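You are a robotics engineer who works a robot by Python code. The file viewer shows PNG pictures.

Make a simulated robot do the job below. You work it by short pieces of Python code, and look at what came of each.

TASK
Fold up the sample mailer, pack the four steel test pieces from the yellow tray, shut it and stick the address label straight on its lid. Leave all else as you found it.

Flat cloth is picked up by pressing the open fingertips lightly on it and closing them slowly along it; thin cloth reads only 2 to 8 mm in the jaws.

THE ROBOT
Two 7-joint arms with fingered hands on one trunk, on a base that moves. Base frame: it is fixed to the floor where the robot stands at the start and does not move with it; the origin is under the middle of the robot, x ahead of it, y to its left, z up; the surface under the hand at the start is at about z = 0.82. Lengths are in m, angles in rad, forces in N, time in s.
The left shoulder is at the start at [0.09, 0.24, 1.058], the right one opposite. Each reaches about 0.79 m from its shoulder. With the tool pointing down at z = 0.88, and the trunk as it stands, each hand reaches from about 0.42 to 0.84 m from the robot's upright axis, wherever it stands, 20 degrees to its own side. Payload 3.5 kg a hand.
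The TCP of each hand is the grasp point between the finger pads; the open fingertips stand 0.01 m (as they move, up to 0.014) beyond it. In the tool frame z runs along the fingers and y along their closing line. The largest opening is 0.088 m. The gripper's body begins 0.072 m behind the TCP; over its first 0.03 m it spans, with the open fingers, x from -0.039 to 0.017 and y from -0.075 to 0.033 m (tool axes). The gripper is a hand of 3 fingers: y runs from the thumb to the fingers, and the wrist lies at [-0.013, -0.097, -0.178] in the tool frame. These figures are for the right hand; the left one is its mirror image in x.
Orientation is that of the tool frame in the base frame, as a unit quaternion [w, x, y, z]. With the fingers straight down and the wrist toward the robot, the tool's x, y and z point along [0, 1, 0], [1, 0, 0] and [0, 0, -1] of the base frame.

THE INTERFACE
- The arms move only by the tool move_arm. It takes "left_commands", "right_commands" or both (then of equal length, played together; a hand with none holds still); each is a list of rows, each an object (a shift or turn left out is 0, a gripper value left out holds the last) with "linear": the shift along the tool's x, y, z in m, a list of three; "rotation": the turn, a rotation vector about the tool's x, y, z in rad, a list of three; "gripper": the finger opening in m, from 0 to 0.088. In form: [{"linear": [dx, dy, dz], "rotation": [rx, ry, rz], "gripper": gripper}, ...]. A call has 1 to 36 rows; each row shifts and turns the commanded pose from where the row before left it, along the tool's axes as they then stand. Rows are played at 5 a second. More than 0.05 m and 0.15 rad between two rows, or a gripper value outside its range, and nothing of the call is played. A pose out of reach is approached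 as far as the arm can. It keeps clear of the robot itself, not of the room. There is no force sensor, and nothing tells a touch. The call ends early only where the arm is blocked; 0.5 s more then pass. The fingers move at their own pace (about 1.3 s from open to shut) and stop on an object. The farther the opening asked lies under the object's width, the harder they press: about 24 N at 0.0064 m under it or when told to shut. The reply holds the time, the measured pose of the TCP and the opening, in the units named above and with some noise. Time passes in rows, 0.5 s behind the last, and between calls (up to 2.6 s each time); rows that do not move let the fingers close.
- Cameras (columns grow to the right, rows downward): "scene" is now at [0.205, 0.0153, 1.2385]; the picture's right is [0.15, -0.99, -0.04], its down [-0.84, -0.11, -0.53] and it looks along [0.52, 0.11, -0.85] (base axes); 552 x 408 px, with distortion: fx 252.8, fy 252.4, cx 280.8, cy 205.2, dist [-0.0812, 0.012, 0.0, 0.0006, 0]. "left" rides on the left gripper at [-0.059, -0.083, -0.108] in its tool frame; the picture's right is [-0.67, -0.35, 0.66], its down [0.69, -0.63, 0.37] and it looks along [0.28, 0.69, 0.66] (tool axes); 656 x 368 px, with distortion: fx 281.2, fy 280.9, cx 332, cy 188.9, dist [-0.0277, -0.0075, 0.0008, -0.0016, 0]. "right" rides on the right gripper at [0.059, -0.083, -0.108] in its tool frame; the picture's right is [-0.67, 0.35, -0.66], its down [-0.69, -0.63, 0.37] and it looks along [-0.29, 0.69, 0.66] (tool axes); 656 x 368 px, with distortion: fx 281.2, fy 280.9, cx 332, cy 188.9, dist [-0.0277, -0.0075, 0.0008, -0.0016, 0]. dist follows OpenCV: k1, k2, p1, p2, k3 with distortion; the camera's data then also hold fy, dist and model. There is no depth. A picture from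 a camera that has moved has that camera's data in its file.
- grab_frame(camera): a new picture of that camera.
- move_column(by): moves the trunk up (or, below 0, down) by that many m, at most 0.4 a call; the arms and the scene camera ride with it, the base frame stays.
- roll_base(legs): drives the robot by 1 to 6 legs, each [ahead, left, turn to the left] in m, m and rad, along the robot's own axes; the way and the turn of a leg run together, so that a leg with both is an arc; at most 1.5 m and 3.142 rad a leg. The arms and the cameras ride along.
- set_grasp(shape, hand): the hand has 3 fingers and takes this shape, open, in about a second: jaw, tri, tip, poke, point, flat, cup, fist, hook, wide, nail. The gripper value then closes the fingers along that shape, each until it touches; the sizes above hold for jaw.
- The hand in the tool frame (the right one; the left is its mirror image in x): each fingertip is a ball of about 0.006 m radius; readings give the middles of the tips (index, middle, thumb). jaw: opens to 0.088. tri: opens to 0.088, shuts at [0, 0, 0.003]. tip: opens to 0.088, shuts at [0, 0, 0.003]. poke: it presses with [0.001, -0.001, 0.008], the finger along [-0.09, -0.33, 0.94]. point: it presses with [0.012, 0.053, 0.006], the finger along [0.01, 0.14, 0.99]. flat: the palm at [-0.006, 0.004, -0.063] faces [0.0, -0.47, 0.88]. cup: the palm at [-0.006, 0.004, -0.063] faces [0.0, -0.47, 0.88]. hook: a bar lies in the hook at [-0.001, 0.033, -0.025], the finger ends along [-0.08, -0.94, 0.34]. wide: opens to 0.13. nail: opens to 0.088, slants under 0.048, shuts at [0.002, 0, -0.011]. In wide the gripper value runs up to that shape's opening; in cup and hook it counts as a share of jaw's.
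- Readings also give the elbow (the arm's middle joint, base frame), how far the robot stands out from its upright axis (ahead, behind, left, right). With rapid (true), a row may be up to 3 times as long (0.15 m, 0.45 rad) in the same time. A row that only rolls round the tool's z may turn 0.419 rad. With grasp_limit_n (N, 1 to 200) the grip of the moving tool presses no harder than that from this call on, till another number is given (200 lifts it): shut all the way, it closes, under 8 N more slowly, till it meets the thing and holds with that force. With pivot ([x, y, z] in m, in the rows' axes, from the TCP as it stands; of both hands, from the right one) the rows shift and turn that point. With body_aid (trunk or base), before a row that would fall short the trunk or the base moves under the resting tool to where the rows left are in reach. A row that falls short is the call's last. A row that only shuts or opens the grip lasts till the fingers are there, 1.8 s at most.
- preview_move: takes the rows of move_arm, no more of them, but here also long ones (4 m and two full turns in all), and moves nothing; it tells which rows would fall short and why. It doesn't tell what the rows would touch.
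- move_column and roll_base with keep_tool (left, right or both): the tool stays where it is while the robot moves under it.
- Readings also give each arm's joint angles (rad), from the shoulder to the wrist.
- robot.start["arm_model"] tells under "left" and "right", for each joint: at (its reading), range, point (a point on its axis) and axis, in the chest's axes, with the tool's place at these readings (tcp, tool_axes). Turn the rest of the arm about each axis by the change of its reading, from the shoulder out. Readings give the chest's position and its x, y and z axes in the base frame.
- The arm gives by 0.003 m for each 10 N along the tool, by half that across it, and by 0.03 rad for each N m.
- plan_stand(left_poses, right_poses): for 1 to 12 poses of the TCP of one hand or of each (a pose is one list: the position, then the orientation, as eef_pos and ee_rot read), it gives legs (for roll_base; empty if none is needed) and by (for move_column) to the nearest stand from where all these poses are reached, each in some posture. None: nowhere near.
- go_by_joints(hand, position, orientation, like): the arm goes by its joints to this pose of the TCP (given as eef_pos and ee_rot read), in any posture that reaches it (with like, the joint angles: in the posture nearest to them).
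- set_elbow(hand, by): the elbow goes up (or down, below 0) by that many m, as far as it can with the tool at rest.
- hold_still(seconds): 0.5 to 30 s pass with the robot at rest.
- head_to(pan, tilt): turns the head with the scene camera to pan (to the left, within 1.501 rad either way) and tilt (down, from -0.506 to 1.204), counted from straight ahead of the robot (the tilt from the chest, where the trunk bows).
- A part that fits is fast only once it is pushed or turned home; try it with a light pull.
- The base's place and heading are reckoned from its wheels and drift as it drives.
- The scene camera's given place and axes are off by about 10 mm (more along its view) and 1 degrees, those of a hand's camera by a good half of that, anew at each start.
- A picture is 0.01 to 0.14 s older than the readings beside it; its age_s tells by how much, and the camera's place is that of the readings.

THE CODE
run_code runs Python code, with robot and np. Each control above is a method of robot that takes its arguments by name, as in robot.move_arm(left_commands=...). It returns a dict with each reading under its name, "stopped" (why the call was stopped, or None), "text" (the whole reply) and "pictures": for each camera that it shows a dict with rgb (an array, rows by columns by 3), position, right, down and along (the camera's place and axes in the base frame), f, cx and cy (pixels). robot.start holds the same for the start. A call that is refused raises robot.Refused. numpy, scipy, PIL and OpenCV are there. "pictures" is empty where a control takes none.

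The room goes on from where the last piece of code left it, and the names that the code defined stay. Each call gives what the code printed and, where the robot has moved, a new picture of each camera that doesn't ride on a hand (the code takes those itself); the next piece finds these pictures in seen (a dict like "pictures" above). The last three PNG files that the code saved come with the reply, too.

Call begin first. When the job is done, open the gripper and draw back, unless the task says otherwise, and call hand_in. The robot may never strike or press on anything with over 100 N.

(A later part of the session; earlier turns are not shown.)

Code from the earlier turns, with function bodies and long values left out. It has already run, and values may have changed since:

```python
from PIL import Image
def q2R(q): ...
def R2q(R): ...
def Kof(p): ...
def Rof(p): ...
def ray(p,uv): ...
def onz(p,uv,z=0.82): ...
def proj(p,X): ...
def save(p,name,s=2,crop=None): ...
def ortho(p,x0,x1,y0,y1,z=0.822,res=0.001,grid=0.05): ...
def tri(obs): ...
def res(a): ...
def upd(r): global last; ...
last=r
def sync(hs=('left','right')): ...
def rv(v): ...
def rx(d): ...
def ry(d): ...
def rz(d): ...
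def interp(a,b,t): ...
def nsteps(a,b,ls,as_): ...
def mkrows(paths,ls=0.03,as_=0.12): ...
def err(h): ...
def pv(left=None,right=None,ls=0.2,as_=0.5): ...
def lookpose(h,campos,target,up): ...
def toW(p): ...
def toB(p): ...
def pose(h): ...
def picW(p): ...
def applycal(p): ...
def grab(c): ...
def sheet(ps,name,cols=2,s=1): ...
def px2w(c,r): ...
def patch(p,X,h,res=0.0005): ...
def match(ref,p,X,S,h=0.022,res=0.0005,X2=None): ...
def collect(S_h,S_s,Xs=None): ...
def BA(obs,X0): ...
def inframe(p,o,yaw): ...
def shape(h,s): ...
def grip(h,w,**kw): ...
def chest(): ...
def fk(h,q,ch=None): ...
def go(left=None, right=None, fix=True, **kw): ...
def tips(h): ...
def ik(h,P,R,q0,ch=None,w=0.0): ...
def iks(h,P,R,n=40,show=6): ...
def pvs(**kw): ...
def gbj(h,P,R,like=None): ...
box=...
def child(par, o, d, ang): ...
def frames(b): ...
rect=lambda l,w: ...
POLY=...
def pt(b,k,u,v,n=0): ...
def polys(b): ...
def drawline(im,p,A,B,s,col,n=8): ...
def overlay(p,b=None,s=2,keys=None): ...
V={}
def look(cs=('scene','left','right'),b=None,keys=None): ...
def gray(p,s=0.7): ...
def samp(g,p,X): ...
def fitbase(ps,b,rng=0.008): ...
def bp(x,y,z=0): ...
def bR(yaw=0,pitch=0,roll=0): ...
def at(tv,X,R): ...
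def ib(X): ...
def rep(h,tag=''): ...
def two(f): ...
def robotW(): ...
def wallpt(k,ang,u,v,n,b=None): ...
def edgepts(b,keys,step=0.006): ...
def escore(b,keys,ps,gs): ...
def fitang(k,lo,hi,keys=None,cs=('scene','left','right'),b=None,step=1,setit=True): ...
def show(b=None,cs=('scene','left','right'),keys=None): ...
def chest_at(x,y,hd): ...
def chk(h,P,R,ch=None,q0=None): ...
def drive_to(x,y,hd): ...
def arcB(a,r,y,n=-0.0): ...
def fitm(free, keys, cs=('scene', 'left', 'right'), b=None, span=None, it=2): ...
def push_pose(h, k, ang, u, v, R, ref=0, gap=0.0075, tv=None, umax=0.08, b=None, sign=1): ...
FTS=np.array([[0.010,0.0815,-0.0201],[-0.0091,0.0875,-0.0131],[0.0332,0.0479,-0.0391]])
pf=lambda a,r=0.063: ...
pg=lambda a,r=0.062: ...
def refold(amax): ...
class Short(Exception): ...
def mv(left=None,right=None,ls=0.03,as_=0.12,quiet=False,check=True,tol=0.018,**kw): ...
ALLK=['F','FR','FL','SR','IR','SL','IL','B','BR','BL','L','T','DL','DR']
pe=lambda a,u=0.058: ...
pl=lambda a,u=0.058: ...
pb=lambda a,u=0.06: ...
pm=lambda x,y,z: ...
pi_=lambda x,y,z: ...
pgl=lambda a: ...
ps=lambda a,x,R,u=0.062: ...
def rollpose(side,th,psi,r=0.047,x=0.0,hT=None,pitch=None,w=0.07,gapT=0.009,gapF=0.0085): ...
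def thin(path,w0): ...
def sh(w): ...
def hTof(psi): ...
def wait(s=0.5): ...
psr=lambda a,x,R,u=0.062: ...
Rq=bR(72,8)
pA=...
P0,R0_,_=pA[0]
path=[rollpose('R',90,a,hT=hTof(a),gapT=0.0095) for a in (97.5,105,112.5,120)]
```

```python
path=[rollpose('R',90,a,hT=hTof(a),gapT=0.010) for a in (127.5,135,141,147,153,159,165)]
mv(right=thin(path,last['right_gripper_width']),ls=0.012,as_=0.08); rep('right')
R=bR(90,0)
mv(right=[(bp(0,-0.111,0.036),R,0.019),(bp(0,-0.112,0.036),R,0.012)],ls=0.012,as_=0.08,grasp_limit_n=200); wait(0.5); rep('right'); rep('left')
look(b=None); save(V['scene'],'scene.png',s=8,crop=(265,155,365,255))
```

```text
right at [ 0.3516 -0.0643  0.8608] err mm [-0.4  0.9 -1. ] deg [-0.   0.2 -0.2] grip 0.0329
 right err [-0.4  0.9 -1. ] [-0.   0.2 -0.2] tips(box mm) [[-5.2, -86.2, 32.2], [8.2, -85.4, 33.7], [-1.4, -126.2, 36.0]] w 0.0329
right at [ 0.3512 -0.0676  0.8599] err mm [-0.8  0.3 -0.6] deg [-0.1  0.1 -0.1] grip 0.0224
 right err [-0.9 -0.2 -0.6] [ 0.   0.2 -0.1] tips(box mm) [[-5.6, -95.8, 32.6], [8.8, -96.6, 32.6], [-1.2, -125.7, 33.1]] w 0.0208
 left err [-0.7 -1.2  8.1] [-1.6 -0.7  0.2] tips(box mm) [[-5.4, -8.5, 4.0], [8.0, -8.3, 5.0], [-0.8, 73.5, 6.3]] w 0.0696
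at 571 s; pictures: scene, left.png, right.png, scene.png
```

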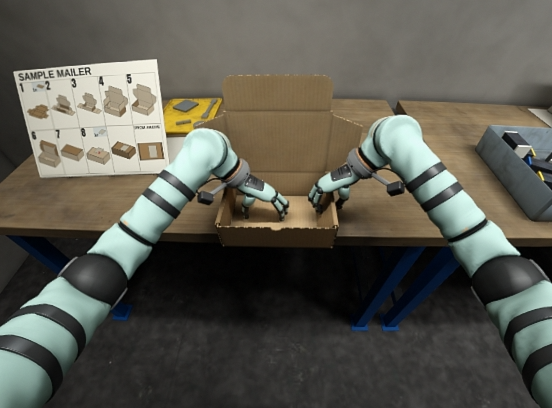

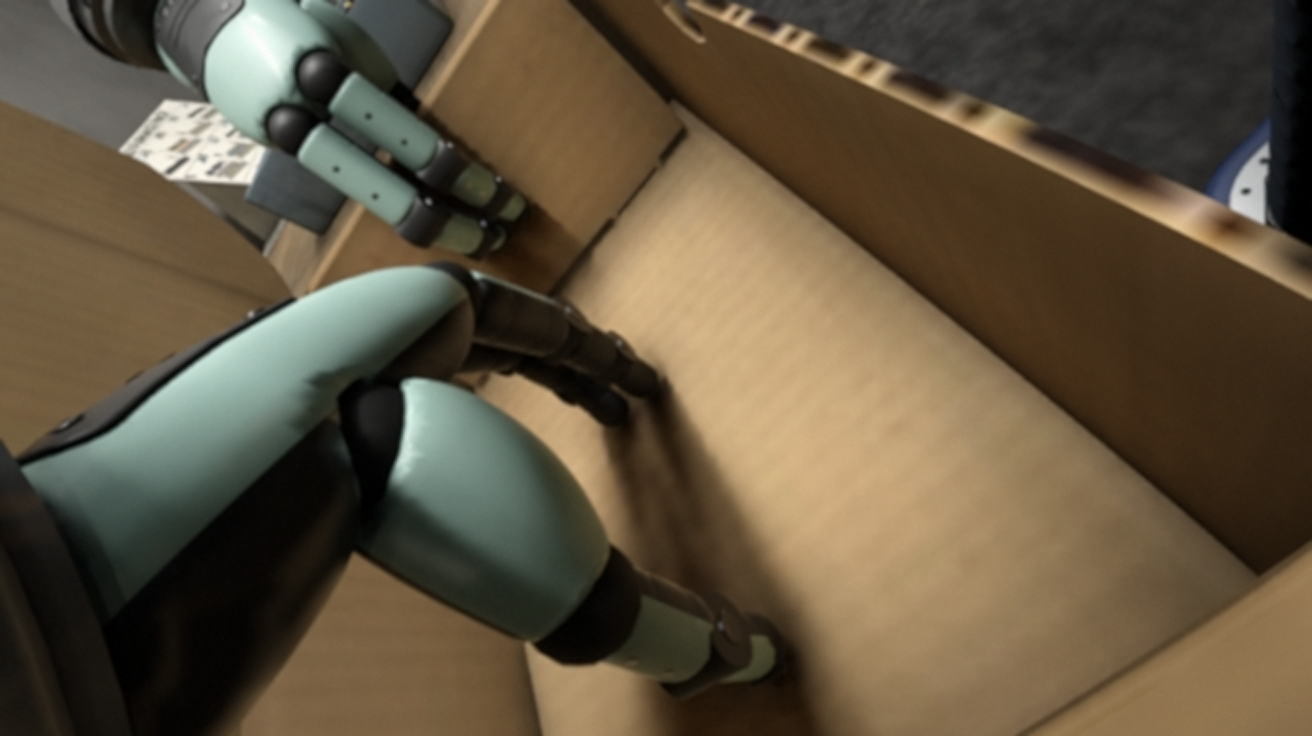

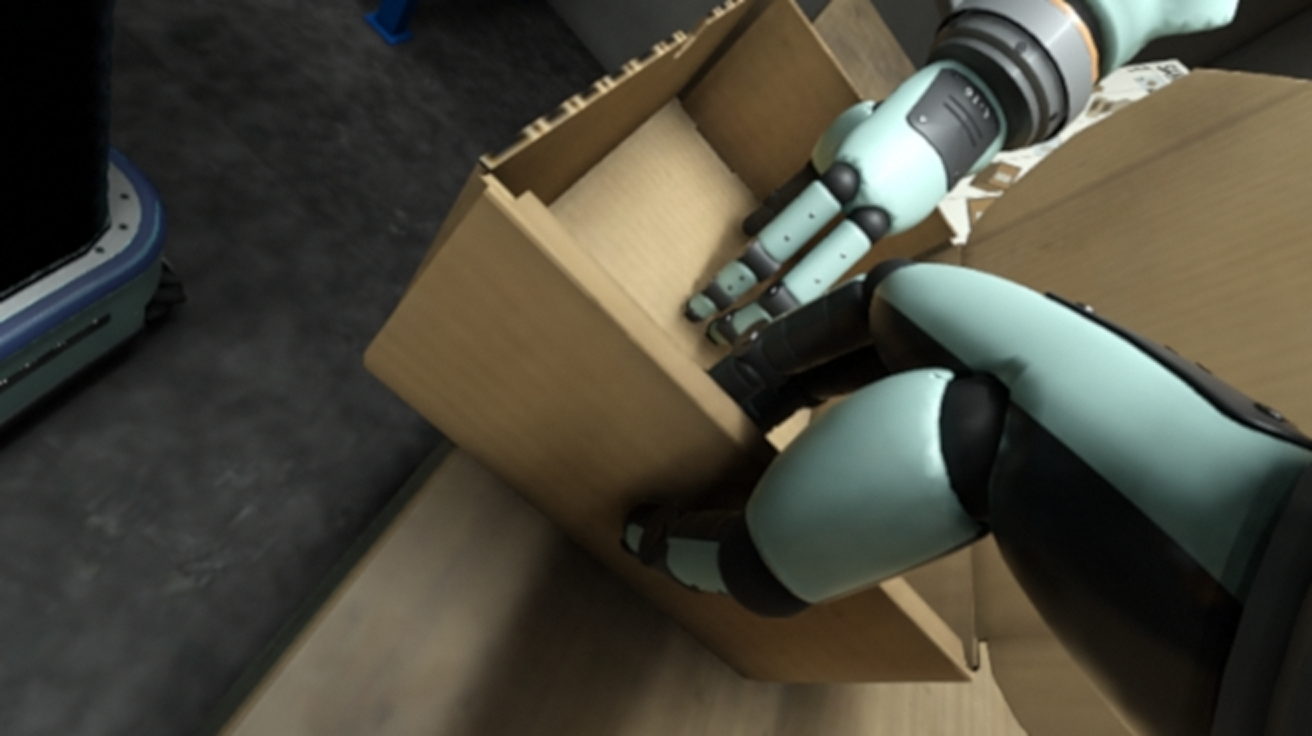

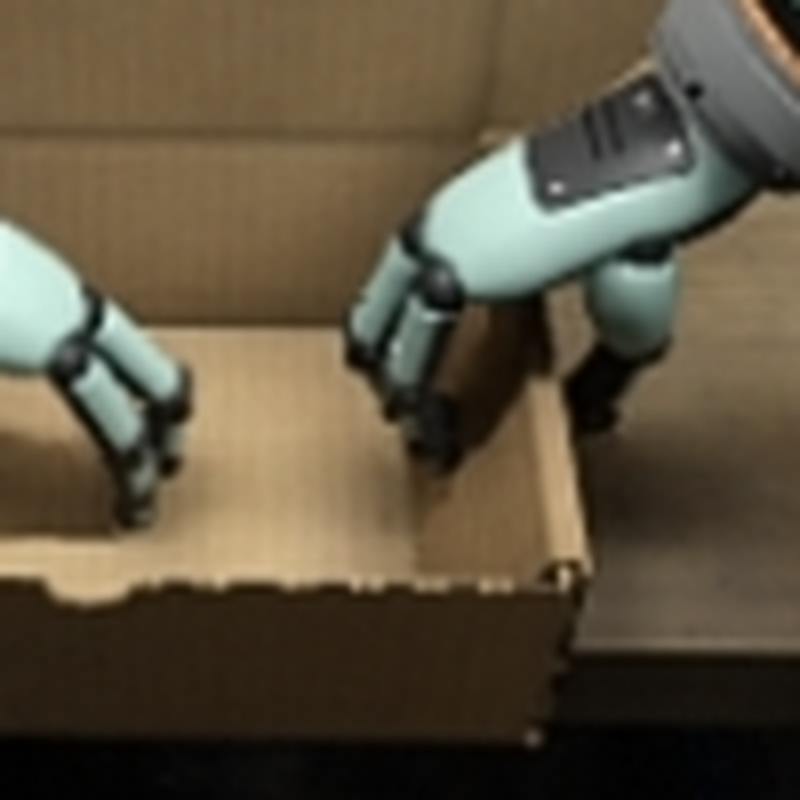

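```python
mv(right=[(bp(0,-0.110,0.036),bR(90,0),0.03)],ls=0.012,quiet=True); wait(0.5); rep('right')
mv(right=[(bp(0,-0.109,0.024),bR(90,-5),0.034)],ls=0.005,quiet=True); rep('right')
mv(right=[(bp(0,-0.111,0.024),bR(90,-5),0.0)],ls=0.005,quiet=True); wait(1.0); rep('right')
for pt_,y,z in ((-1,0.113,0.024),(3,0.1135,0.024),(7,0.114,0.024),(3,0.116,0.023),(-1,0.116,0.023)):
    mv(right=[(bp(0,-y,z),bR(90,pt_),None)],ls=0.005,as_=0.04,quiet=True); rep('right',pt_)
wait(0.6); rep('left'); rep('right')
look(b=None); save(V['scene'],'scene.png',s=8,crop=(265,155,365,255))
```

```text
right err [-2.1 -0.3  0.2] [-0.1  0.1 -0.1] tips(box mm) [[-6.9, -88.2, 33.8], [7.1, -88.7, 33.6], [-2.4, -129.2, 33.5]] w 0.03
 right err [0.2 0.9 0.4] [ 0.2 -0.1 -0.2] tips(box mm) [[-4.5, -83.9, 19.9], [8.9, -83.1, 19.4], [-0.3, -131.2, 24.2]] w 0.0362
 right err [ 0.1 -1.6 -1.9] [ 0.3 -0.1 -0.3] tips(box mm) [[-5.4, -95.4, 17.6], [9.4, -94.9, 19.0], [0.2, -124.2, 22.6]] w 0.0231
-1 right err [ 0.4 -3.  -2.6] [-0.1 -0.1 -0.2] tips(box mm) [[-4.5, -100.6, 18.9], [9.7, -98.8, 20.1], [0.9, -124.9, 20.1]] w 0.0215
3 right err [ 0.3 -2.8 -2.4] [-0.3  0.2 -0. ] tips(box mm) [[-4.3, -101.0, 20.2], [9.4, -99.8, 21.0], [0.7, -126.0, 21.0]] w 0.0208
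7 right err [ 0.1 -4.6 -2.5] [-0.2  0.1  0. ] tips(box mm) [[-3.3, -107.7, 20.9], [9.3, -106.2, 21.4], [-0.2, -125.4, 19.4]] w 0.0149
3 right err [-0.6 -2.9 -1.9] [ 0.  0. -0.] tips(box mm) [[-6.0, -108.3, 19.7], [9.2, -106.2, 20.4], [-0.7, -124.7, 20.8]] w 0.0142
-1 right err [-1.1 -3.  -1.7] [-0.  -0.   0.2] tips(box mm) [[-5.5, -108.2, 19.2], [7.9, -108.2, 19.5], [-0.9, -124.8, 19.8]] w 0.0126
 left err [-0.6 -0.4  8.2] [-1.6 -0.7 -0. ] tips(box mm) [[-5.5, -7.6, 4.1], [7.9, -8.5, 5.0], [-0.6, 74.3, 6.4]] w 0.0696
 right err [-2.1 -3.3 -0.7] [-0.  -0.   0.2] tips(box mm) [[-5.4, -109.1, 19.4], [6.9, -108.5, 20.5], [-0.7, -126.1, 21.6]] w 0.0113
at 580 s; pictures: scene, left.png, right.png, scene.png
```

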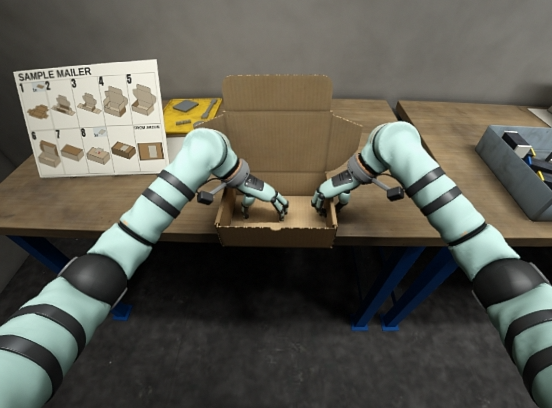

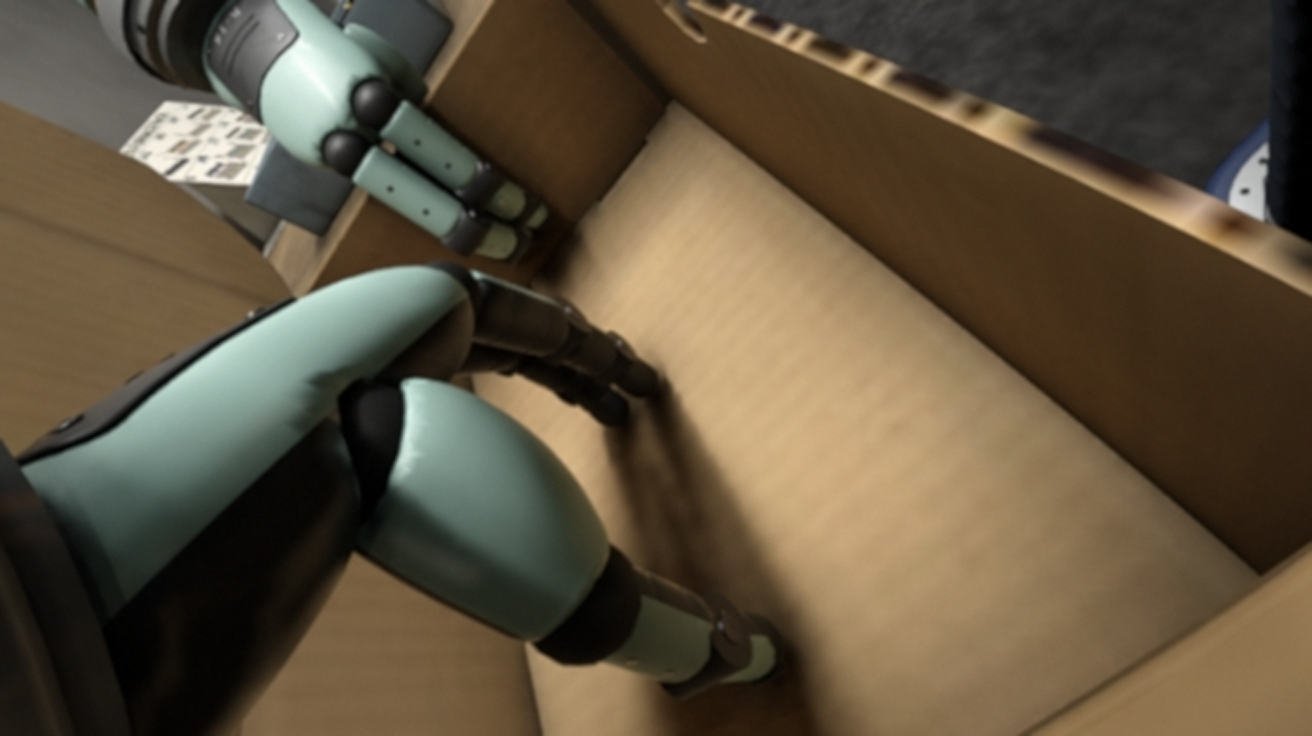

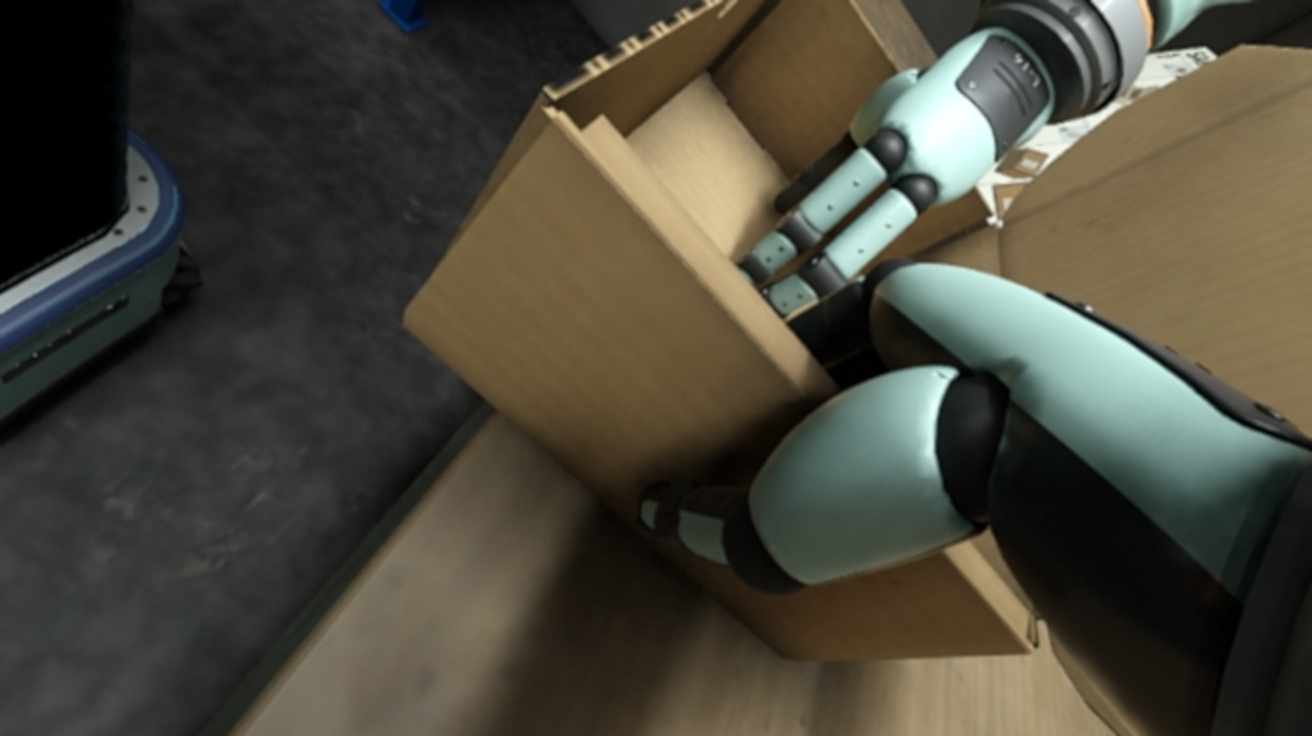

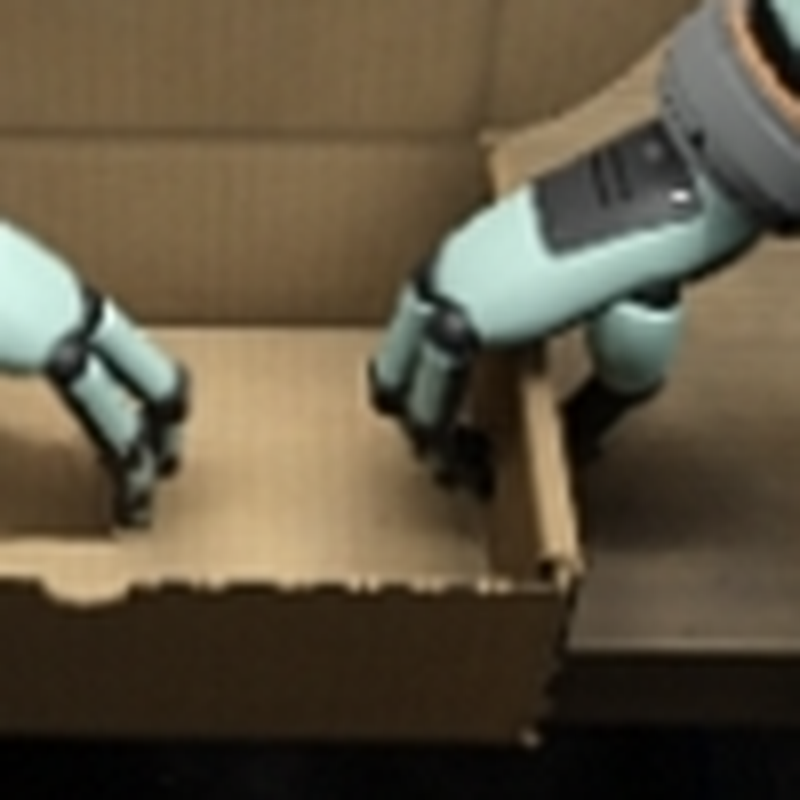

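```python
mv(right=[(bp(0,-0.1145,0.024),bR(90,2),0.04)],ls=0.005,quiet=True); wait(1.0)
mv(right=[(bp(0,-0.1145,0.115),bR(90,2),None)],ls=0.02,quiet=True)
mv(left=[(bp(0,0.035,0.02),None),(bp(0,0.035,0.115),None)],ls=0.015,quiet=True)
go(left=(bp(0,0.1145,0.115),bR(-90,2),0.04)); wait(1.0)
box['IR']=180; box['SR']=90
for k in ('FL','FR','BL','BR'): box[k]=90
KO=['base','F','B','L','T','DL','DR','SL','SR','PL','PR']
KO=[k for k in KO if k in POLY]; print(KO, {k:np.round(POLY[k],4).tolist() for k in ('DL','DR','T','L','IL')})
look(); fitm(['x','y','yaw','F','B','L','SL','SR'],KO); show(box,keys=KO)
```

```text
left at [0.3595 0.1579 0.9394] err mm [ 0.4 -0.5 -0.1] deg [-0.4 -0.1 -0.2] grip 0.0403
['base', 'F', 'B', 'L', 'T', 'DL', 'DR', 'SL', 'SR'] {'DL': [[0.0, -0.001], [0.012, -0.003], [0.03, -0.015], [0.05, -0.04], [0.066, -0.065], [0.066, -0.12], [0.0, -0.143]], 'DR': [[0.0, 0.001], [0.012, 0.003], [0.03, 0.015], [0.05, 0.04], [0.066, 0.065], [0.066, 0.12], [0.0, 0.143]], 'T': [[0.0, -0.103], [0.055, -0.103], [0.065, -0.098], [0.0695, -0.088], [0.0695, 0.088], [0.065, 0.098], [0.055, 0.103], [0.0, 0.103]], 'L': [[0.0, -0.1075], [0.1495, -0.1075], [0.1495, 0.1075], [0.0, 0.1075]], 'IL': [[0.0, -0.075], [0.074, -0.0715], [0.074, 0.0715], [0.0, 0.075]]}
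{'x': 0.3562, 'y': 0.0468, 'yaw': -1.8, 'F': 86.1, 'B': 88.3, 'L': -1.4, 'SL': 90.0, 'SR': 91.4} 5037
at 589 s; pictures: scene, scene.png, left.png, right.png
```

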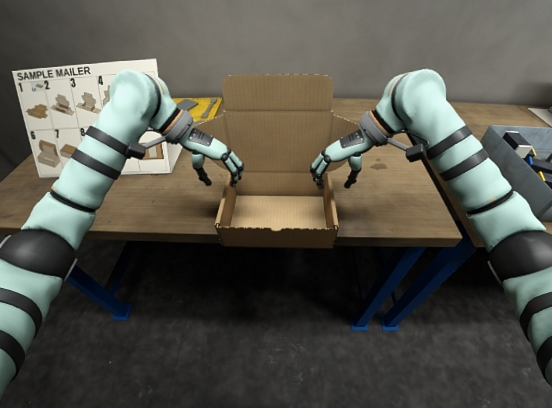

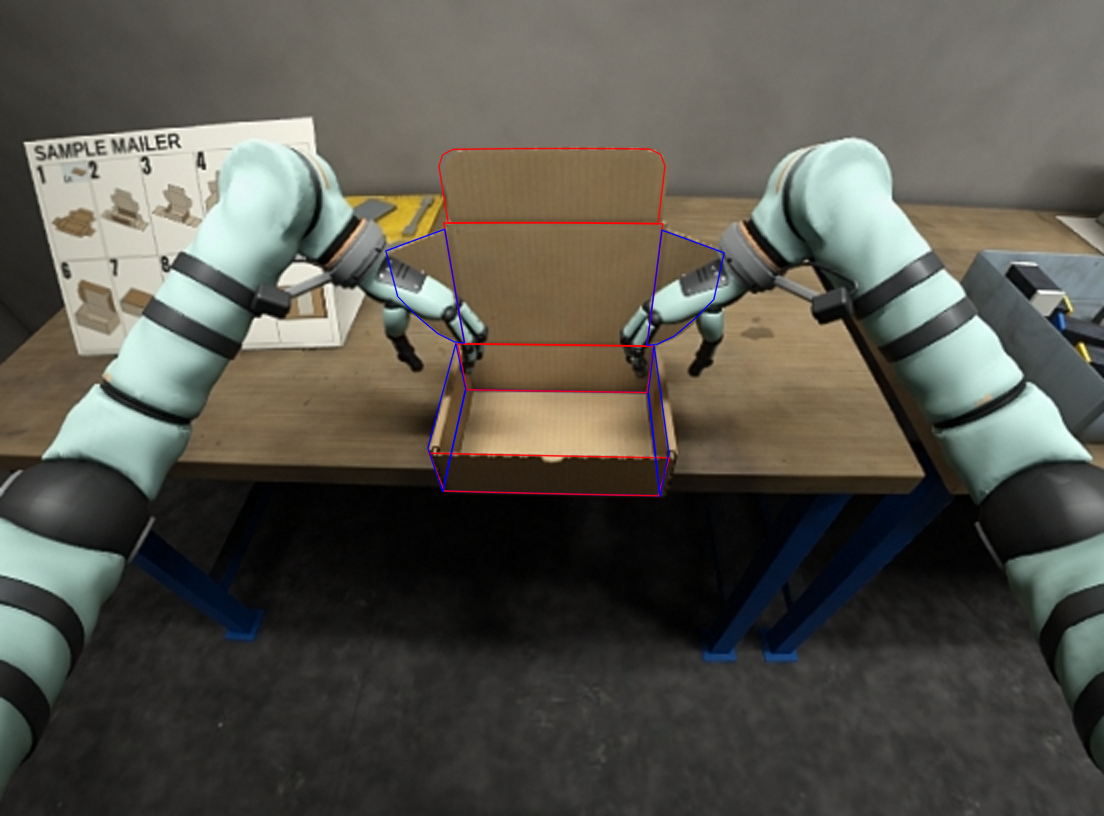

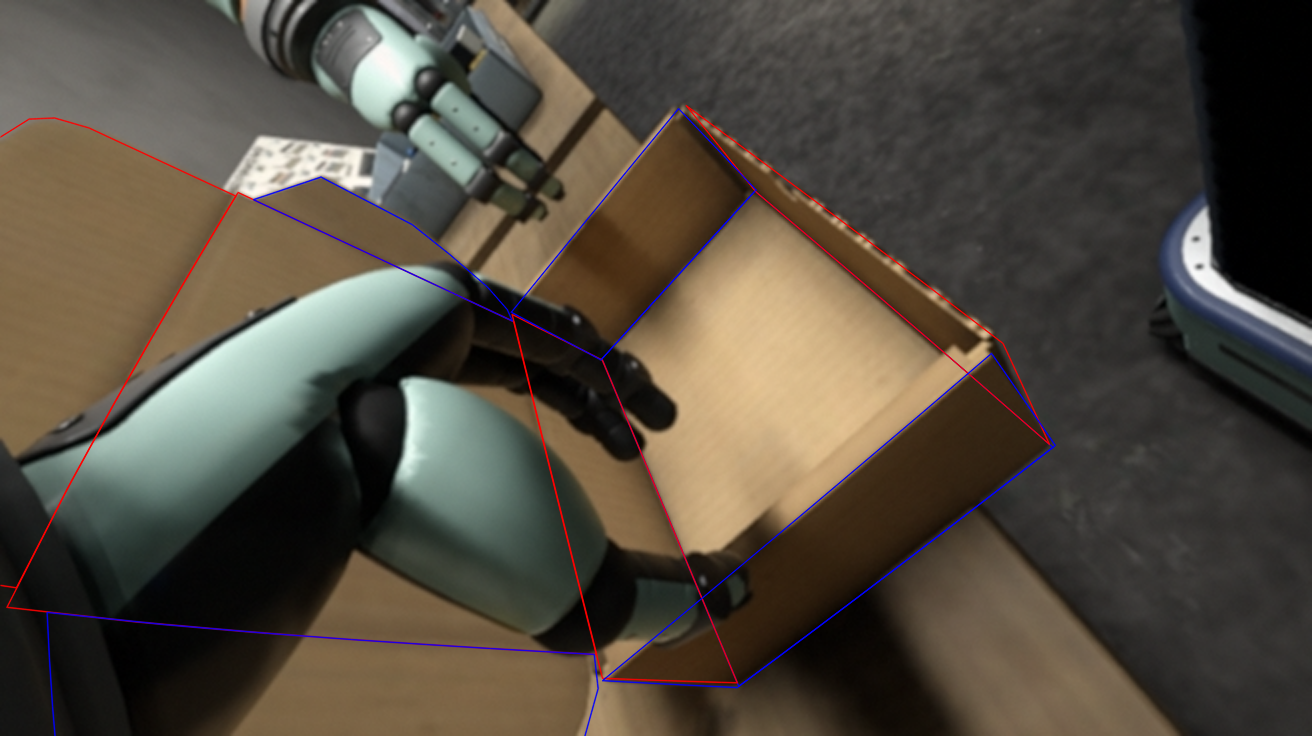

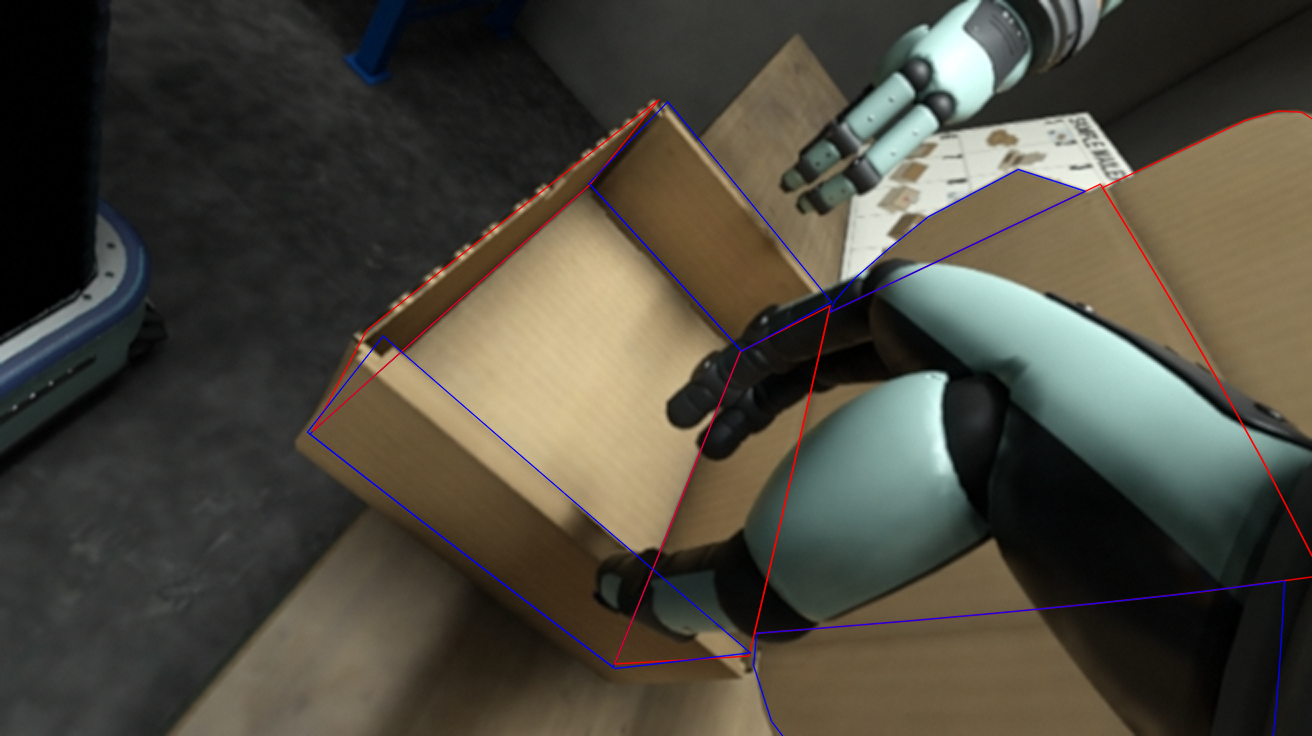

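```python
box['y']=0.0442; box['x']=0.3555; box['SR']=90
go(left=(bp(0.008,0.1155,0.05),bR(-90,2)),right=(bp(0.008,-0.1155,0.05),bR(90,2)),ls=0.012)
mv(left=(None,None,0.0),right=(None,None,0.0),grasp_limit_n=12); wait(0.8); rep('left'); rep('right')
mv(left=(bp(0.008,0.1155,0.062),None),right=(bp(0.008,-0.1155,0.062),None),ls=0.004); wait(0.5); rep('left'); rep('right')
look(b=None); print({k:last[k] for k in last if 'stand' in k or 'out' in k})
```

```text
left at [0.3658 0.1605 0.8754] err mm [-1.3  1.1  0.9] deg [0.3 0.3 0.3] grip 0.0403
right at [ 0.3596 -0.0702  0.8741] err mm [-0.2  1.3 -0.4] deg [-0.2 -0.3 -0.4] grip 0.0405
left at [0.3661 0.1603 0.8756] err mm [-1.   0.9  1.1] deg [0.3 0.3 0.3] grip 0.0059
right at [ 0.3597 -0.0703  0.874 ] err mm [-0.1  1.2 -0.5] deg [-0.2 -0.3 -0.3] grip 0.0033
 left err [-1.1  1.   1.2] [-0.   0.2  0.3] tips(box mm) [[1.9, 109.1, 48.7], [16.9, 108.5, 48.9], [6.5, 126.9, 49.1]] w 0.0056
 right err [-0.1  1.2 -0.5] [-0.2 -0.3 -0.3] tips(box mm) [[3.0, -106.9, 46.9], [16.6, -107.5, 46.4], [7.6, -124.1, 45.8]] w 0.0033
left at [0.3661 0.1608 0.8877] err mm [-1.   1.4  1.2] deg [-0.   0.2  0.3] grip 0.0055
right at [ 0.3595 -0.0695  0.8851] err mm [-0.3  2.  -1.4] deg [-0.2 -0.3 -0.3] grip 0.0033
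 left err [-0.9  1.4  1.1] [-0.   0.2  0.3] tips(box mm) [[2.1, 109.6, 60.6], [17.1, 109.0, 60.8], [6.7, 127.3, 61.0]] w 0.0055
 right err [-0.3  2.  -1.4] [-0.2 -0.3 -0.3] tips(box mm) [[2.7, -106.1, 58.0], [16.3, -106.7, 57.5], [6.6, -123.2, 57.7]] w 0.0033
{'stands out': [0.662, 0.26, 0.408, 0.417]}
at 596 s; pictures: scene, scene.png, left.png, right.png
```

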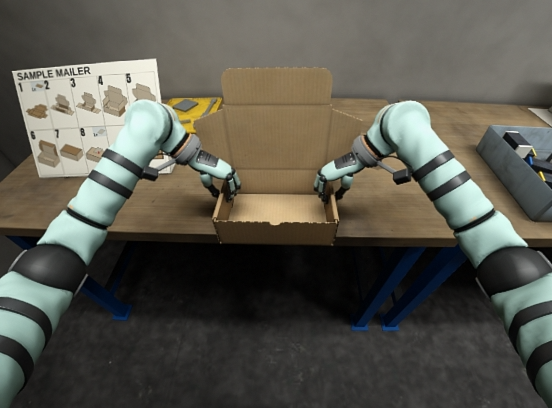

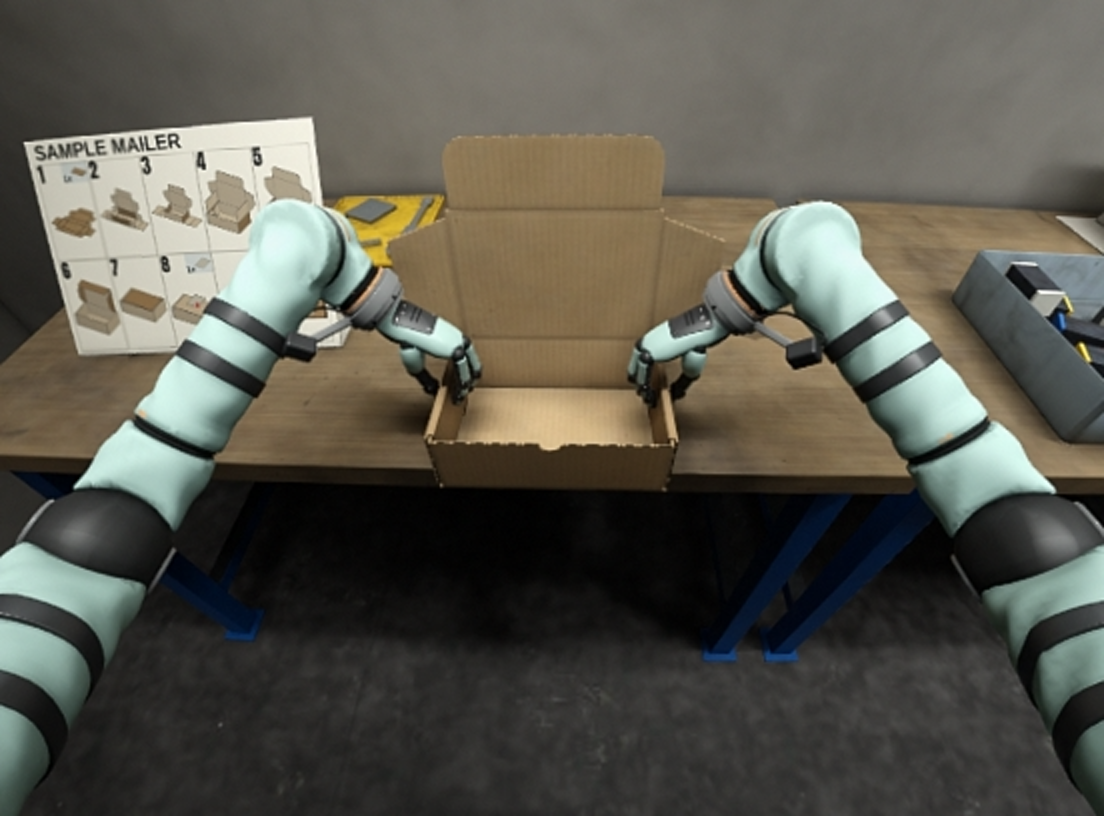

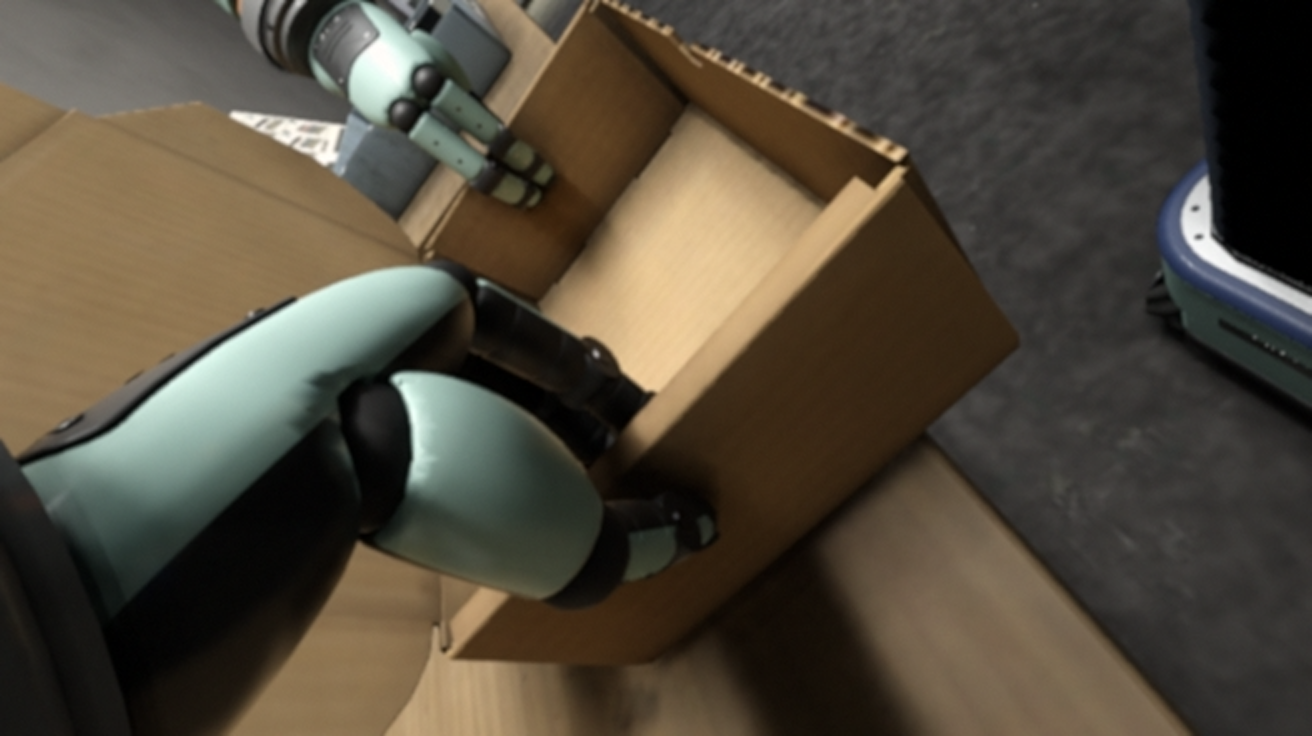

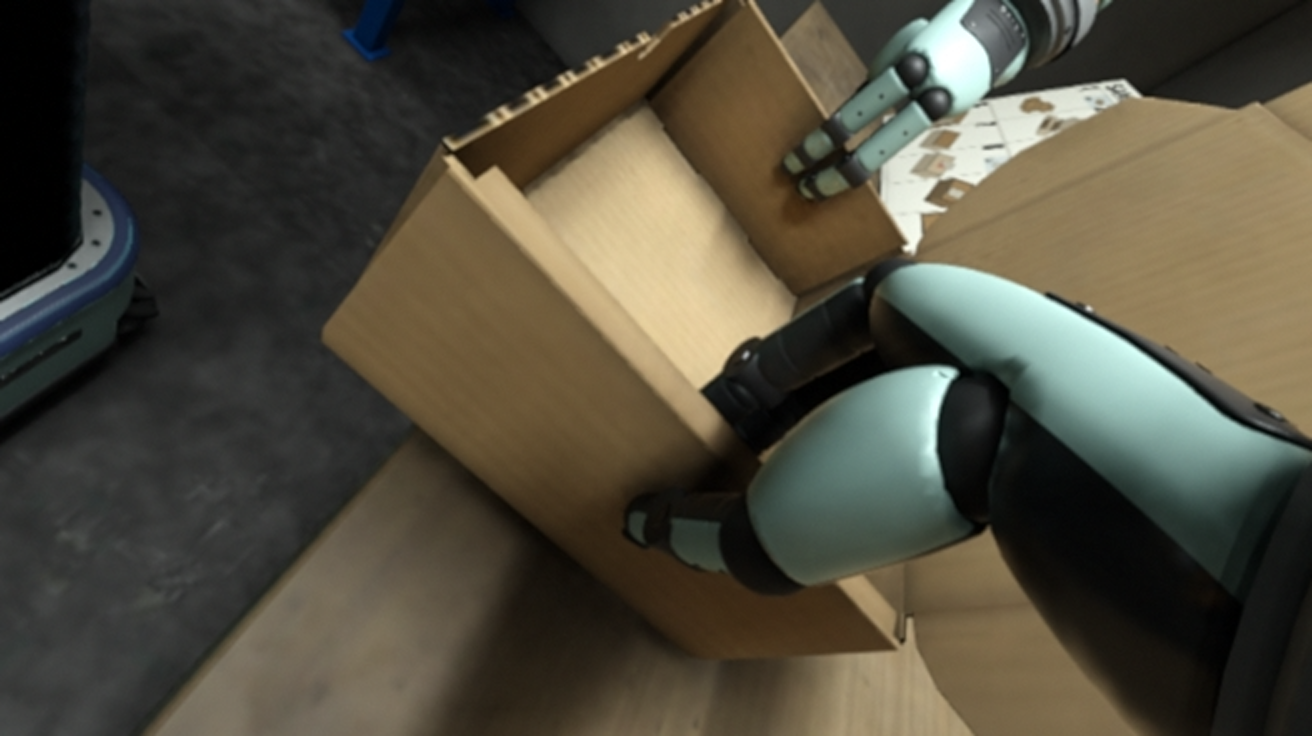

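```python
o,h0=robotW(); Pl0,Pr0=pose('left')[0].copy(),pose('right')[0].copy()
drive_to(o[0]+0.075,o[1]-0.19,h0)
Pl,Pr=pose('left')[0],pose('right')[0]; d=((Pl+Pr)-(Pl0+Pr0))/2; dy=np.degrees(np.arctan2(*(Pl-Pr)[[1,0]])-np.arctan2(*(Pl0-Pr0)[[1,0]])); print(d,dy)
box['x']+=d[0]; box['y']+=d[1]; box['yaw']+=dy
mv(left=(Pl-[0,0,Pl[2]-0.8745],None),right=(Pr-[0,0,Pr[2]-0.873],None),ls=0.003); wait(0.5); rep('left'); rep('right')
mv(left=(None,None,0.04),right=(None,None,0.04),grasp_limit_n=200); wait(0.6)
mv(left=(bp(0.0,0.1155,0.115),None),right=(bp(0.0,-0.1155,0.115),None),ls=0.015)
look(); fitm(['x','yaw','F','B','L'],KO); show(box,keys=KO)
```

```text
(array([-0.1558, -0.1493,  0.    ]), np.float64(-0.40107045659157664))
[ 0.0733 -0.1955  0.0004] 0.4068021399597881
left at [ 0.4411 -0.034   0.8761] err mm [ 2.4 -0.1  1.6] deg [0. 0. 0.] grip 0.0055
right at [ 0.431  -0.2646  0.8733] err mm [-2.7  1.1  0.3] deg [ 0.1 -0.  -0. ] grip 0.0035
 left err [ 2.4 -0.1  1.6] [0. 0. 0.] tips(box mm) [[4.5, 110.2, 49.1], [18.6, 109.7, 49.0], [9.3, 127.9, 49.5]] w 0.0055
 right err [-2.6  1.1  0.2] [ 0.1 -0.1 -0. ] tips(box mm) [[0.2, -105.8, 46.1], [13.8, -106.6, 45.5], [3.8, -122.9, 45.8]] w 0.0035
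left at [ 0.4414 -0.0339  0.8756] err mm [2.7 0.1 1.1] deg [ 0.1 -0.  -0.1] grip 0.0376
right at [ 0.4312 -0.2647  0.8732] err mm [-2.4  1.   0.2] deg [ 0.   0.  -0.1] grip 0.0369
left at [ 0.4325 -0.0366  0.9407] err mm [ 0.9 -0.8  1.2] deg [ 0.1 -0.  -0.1] grip 0.0376
right at [ 0.4244 -0.2661  0.9391] err mm [-1.6  0.7 -0.4] deg [ 0.   0.  -0.1] grip 0.0369
{'x': 0.4281, 'yaw': -1.6432, 'F': 86.1, 'B': 88.3, 'L': -1.4} 4459
at 604 s; pictures: scene, scene.png, left.png, right.png
```

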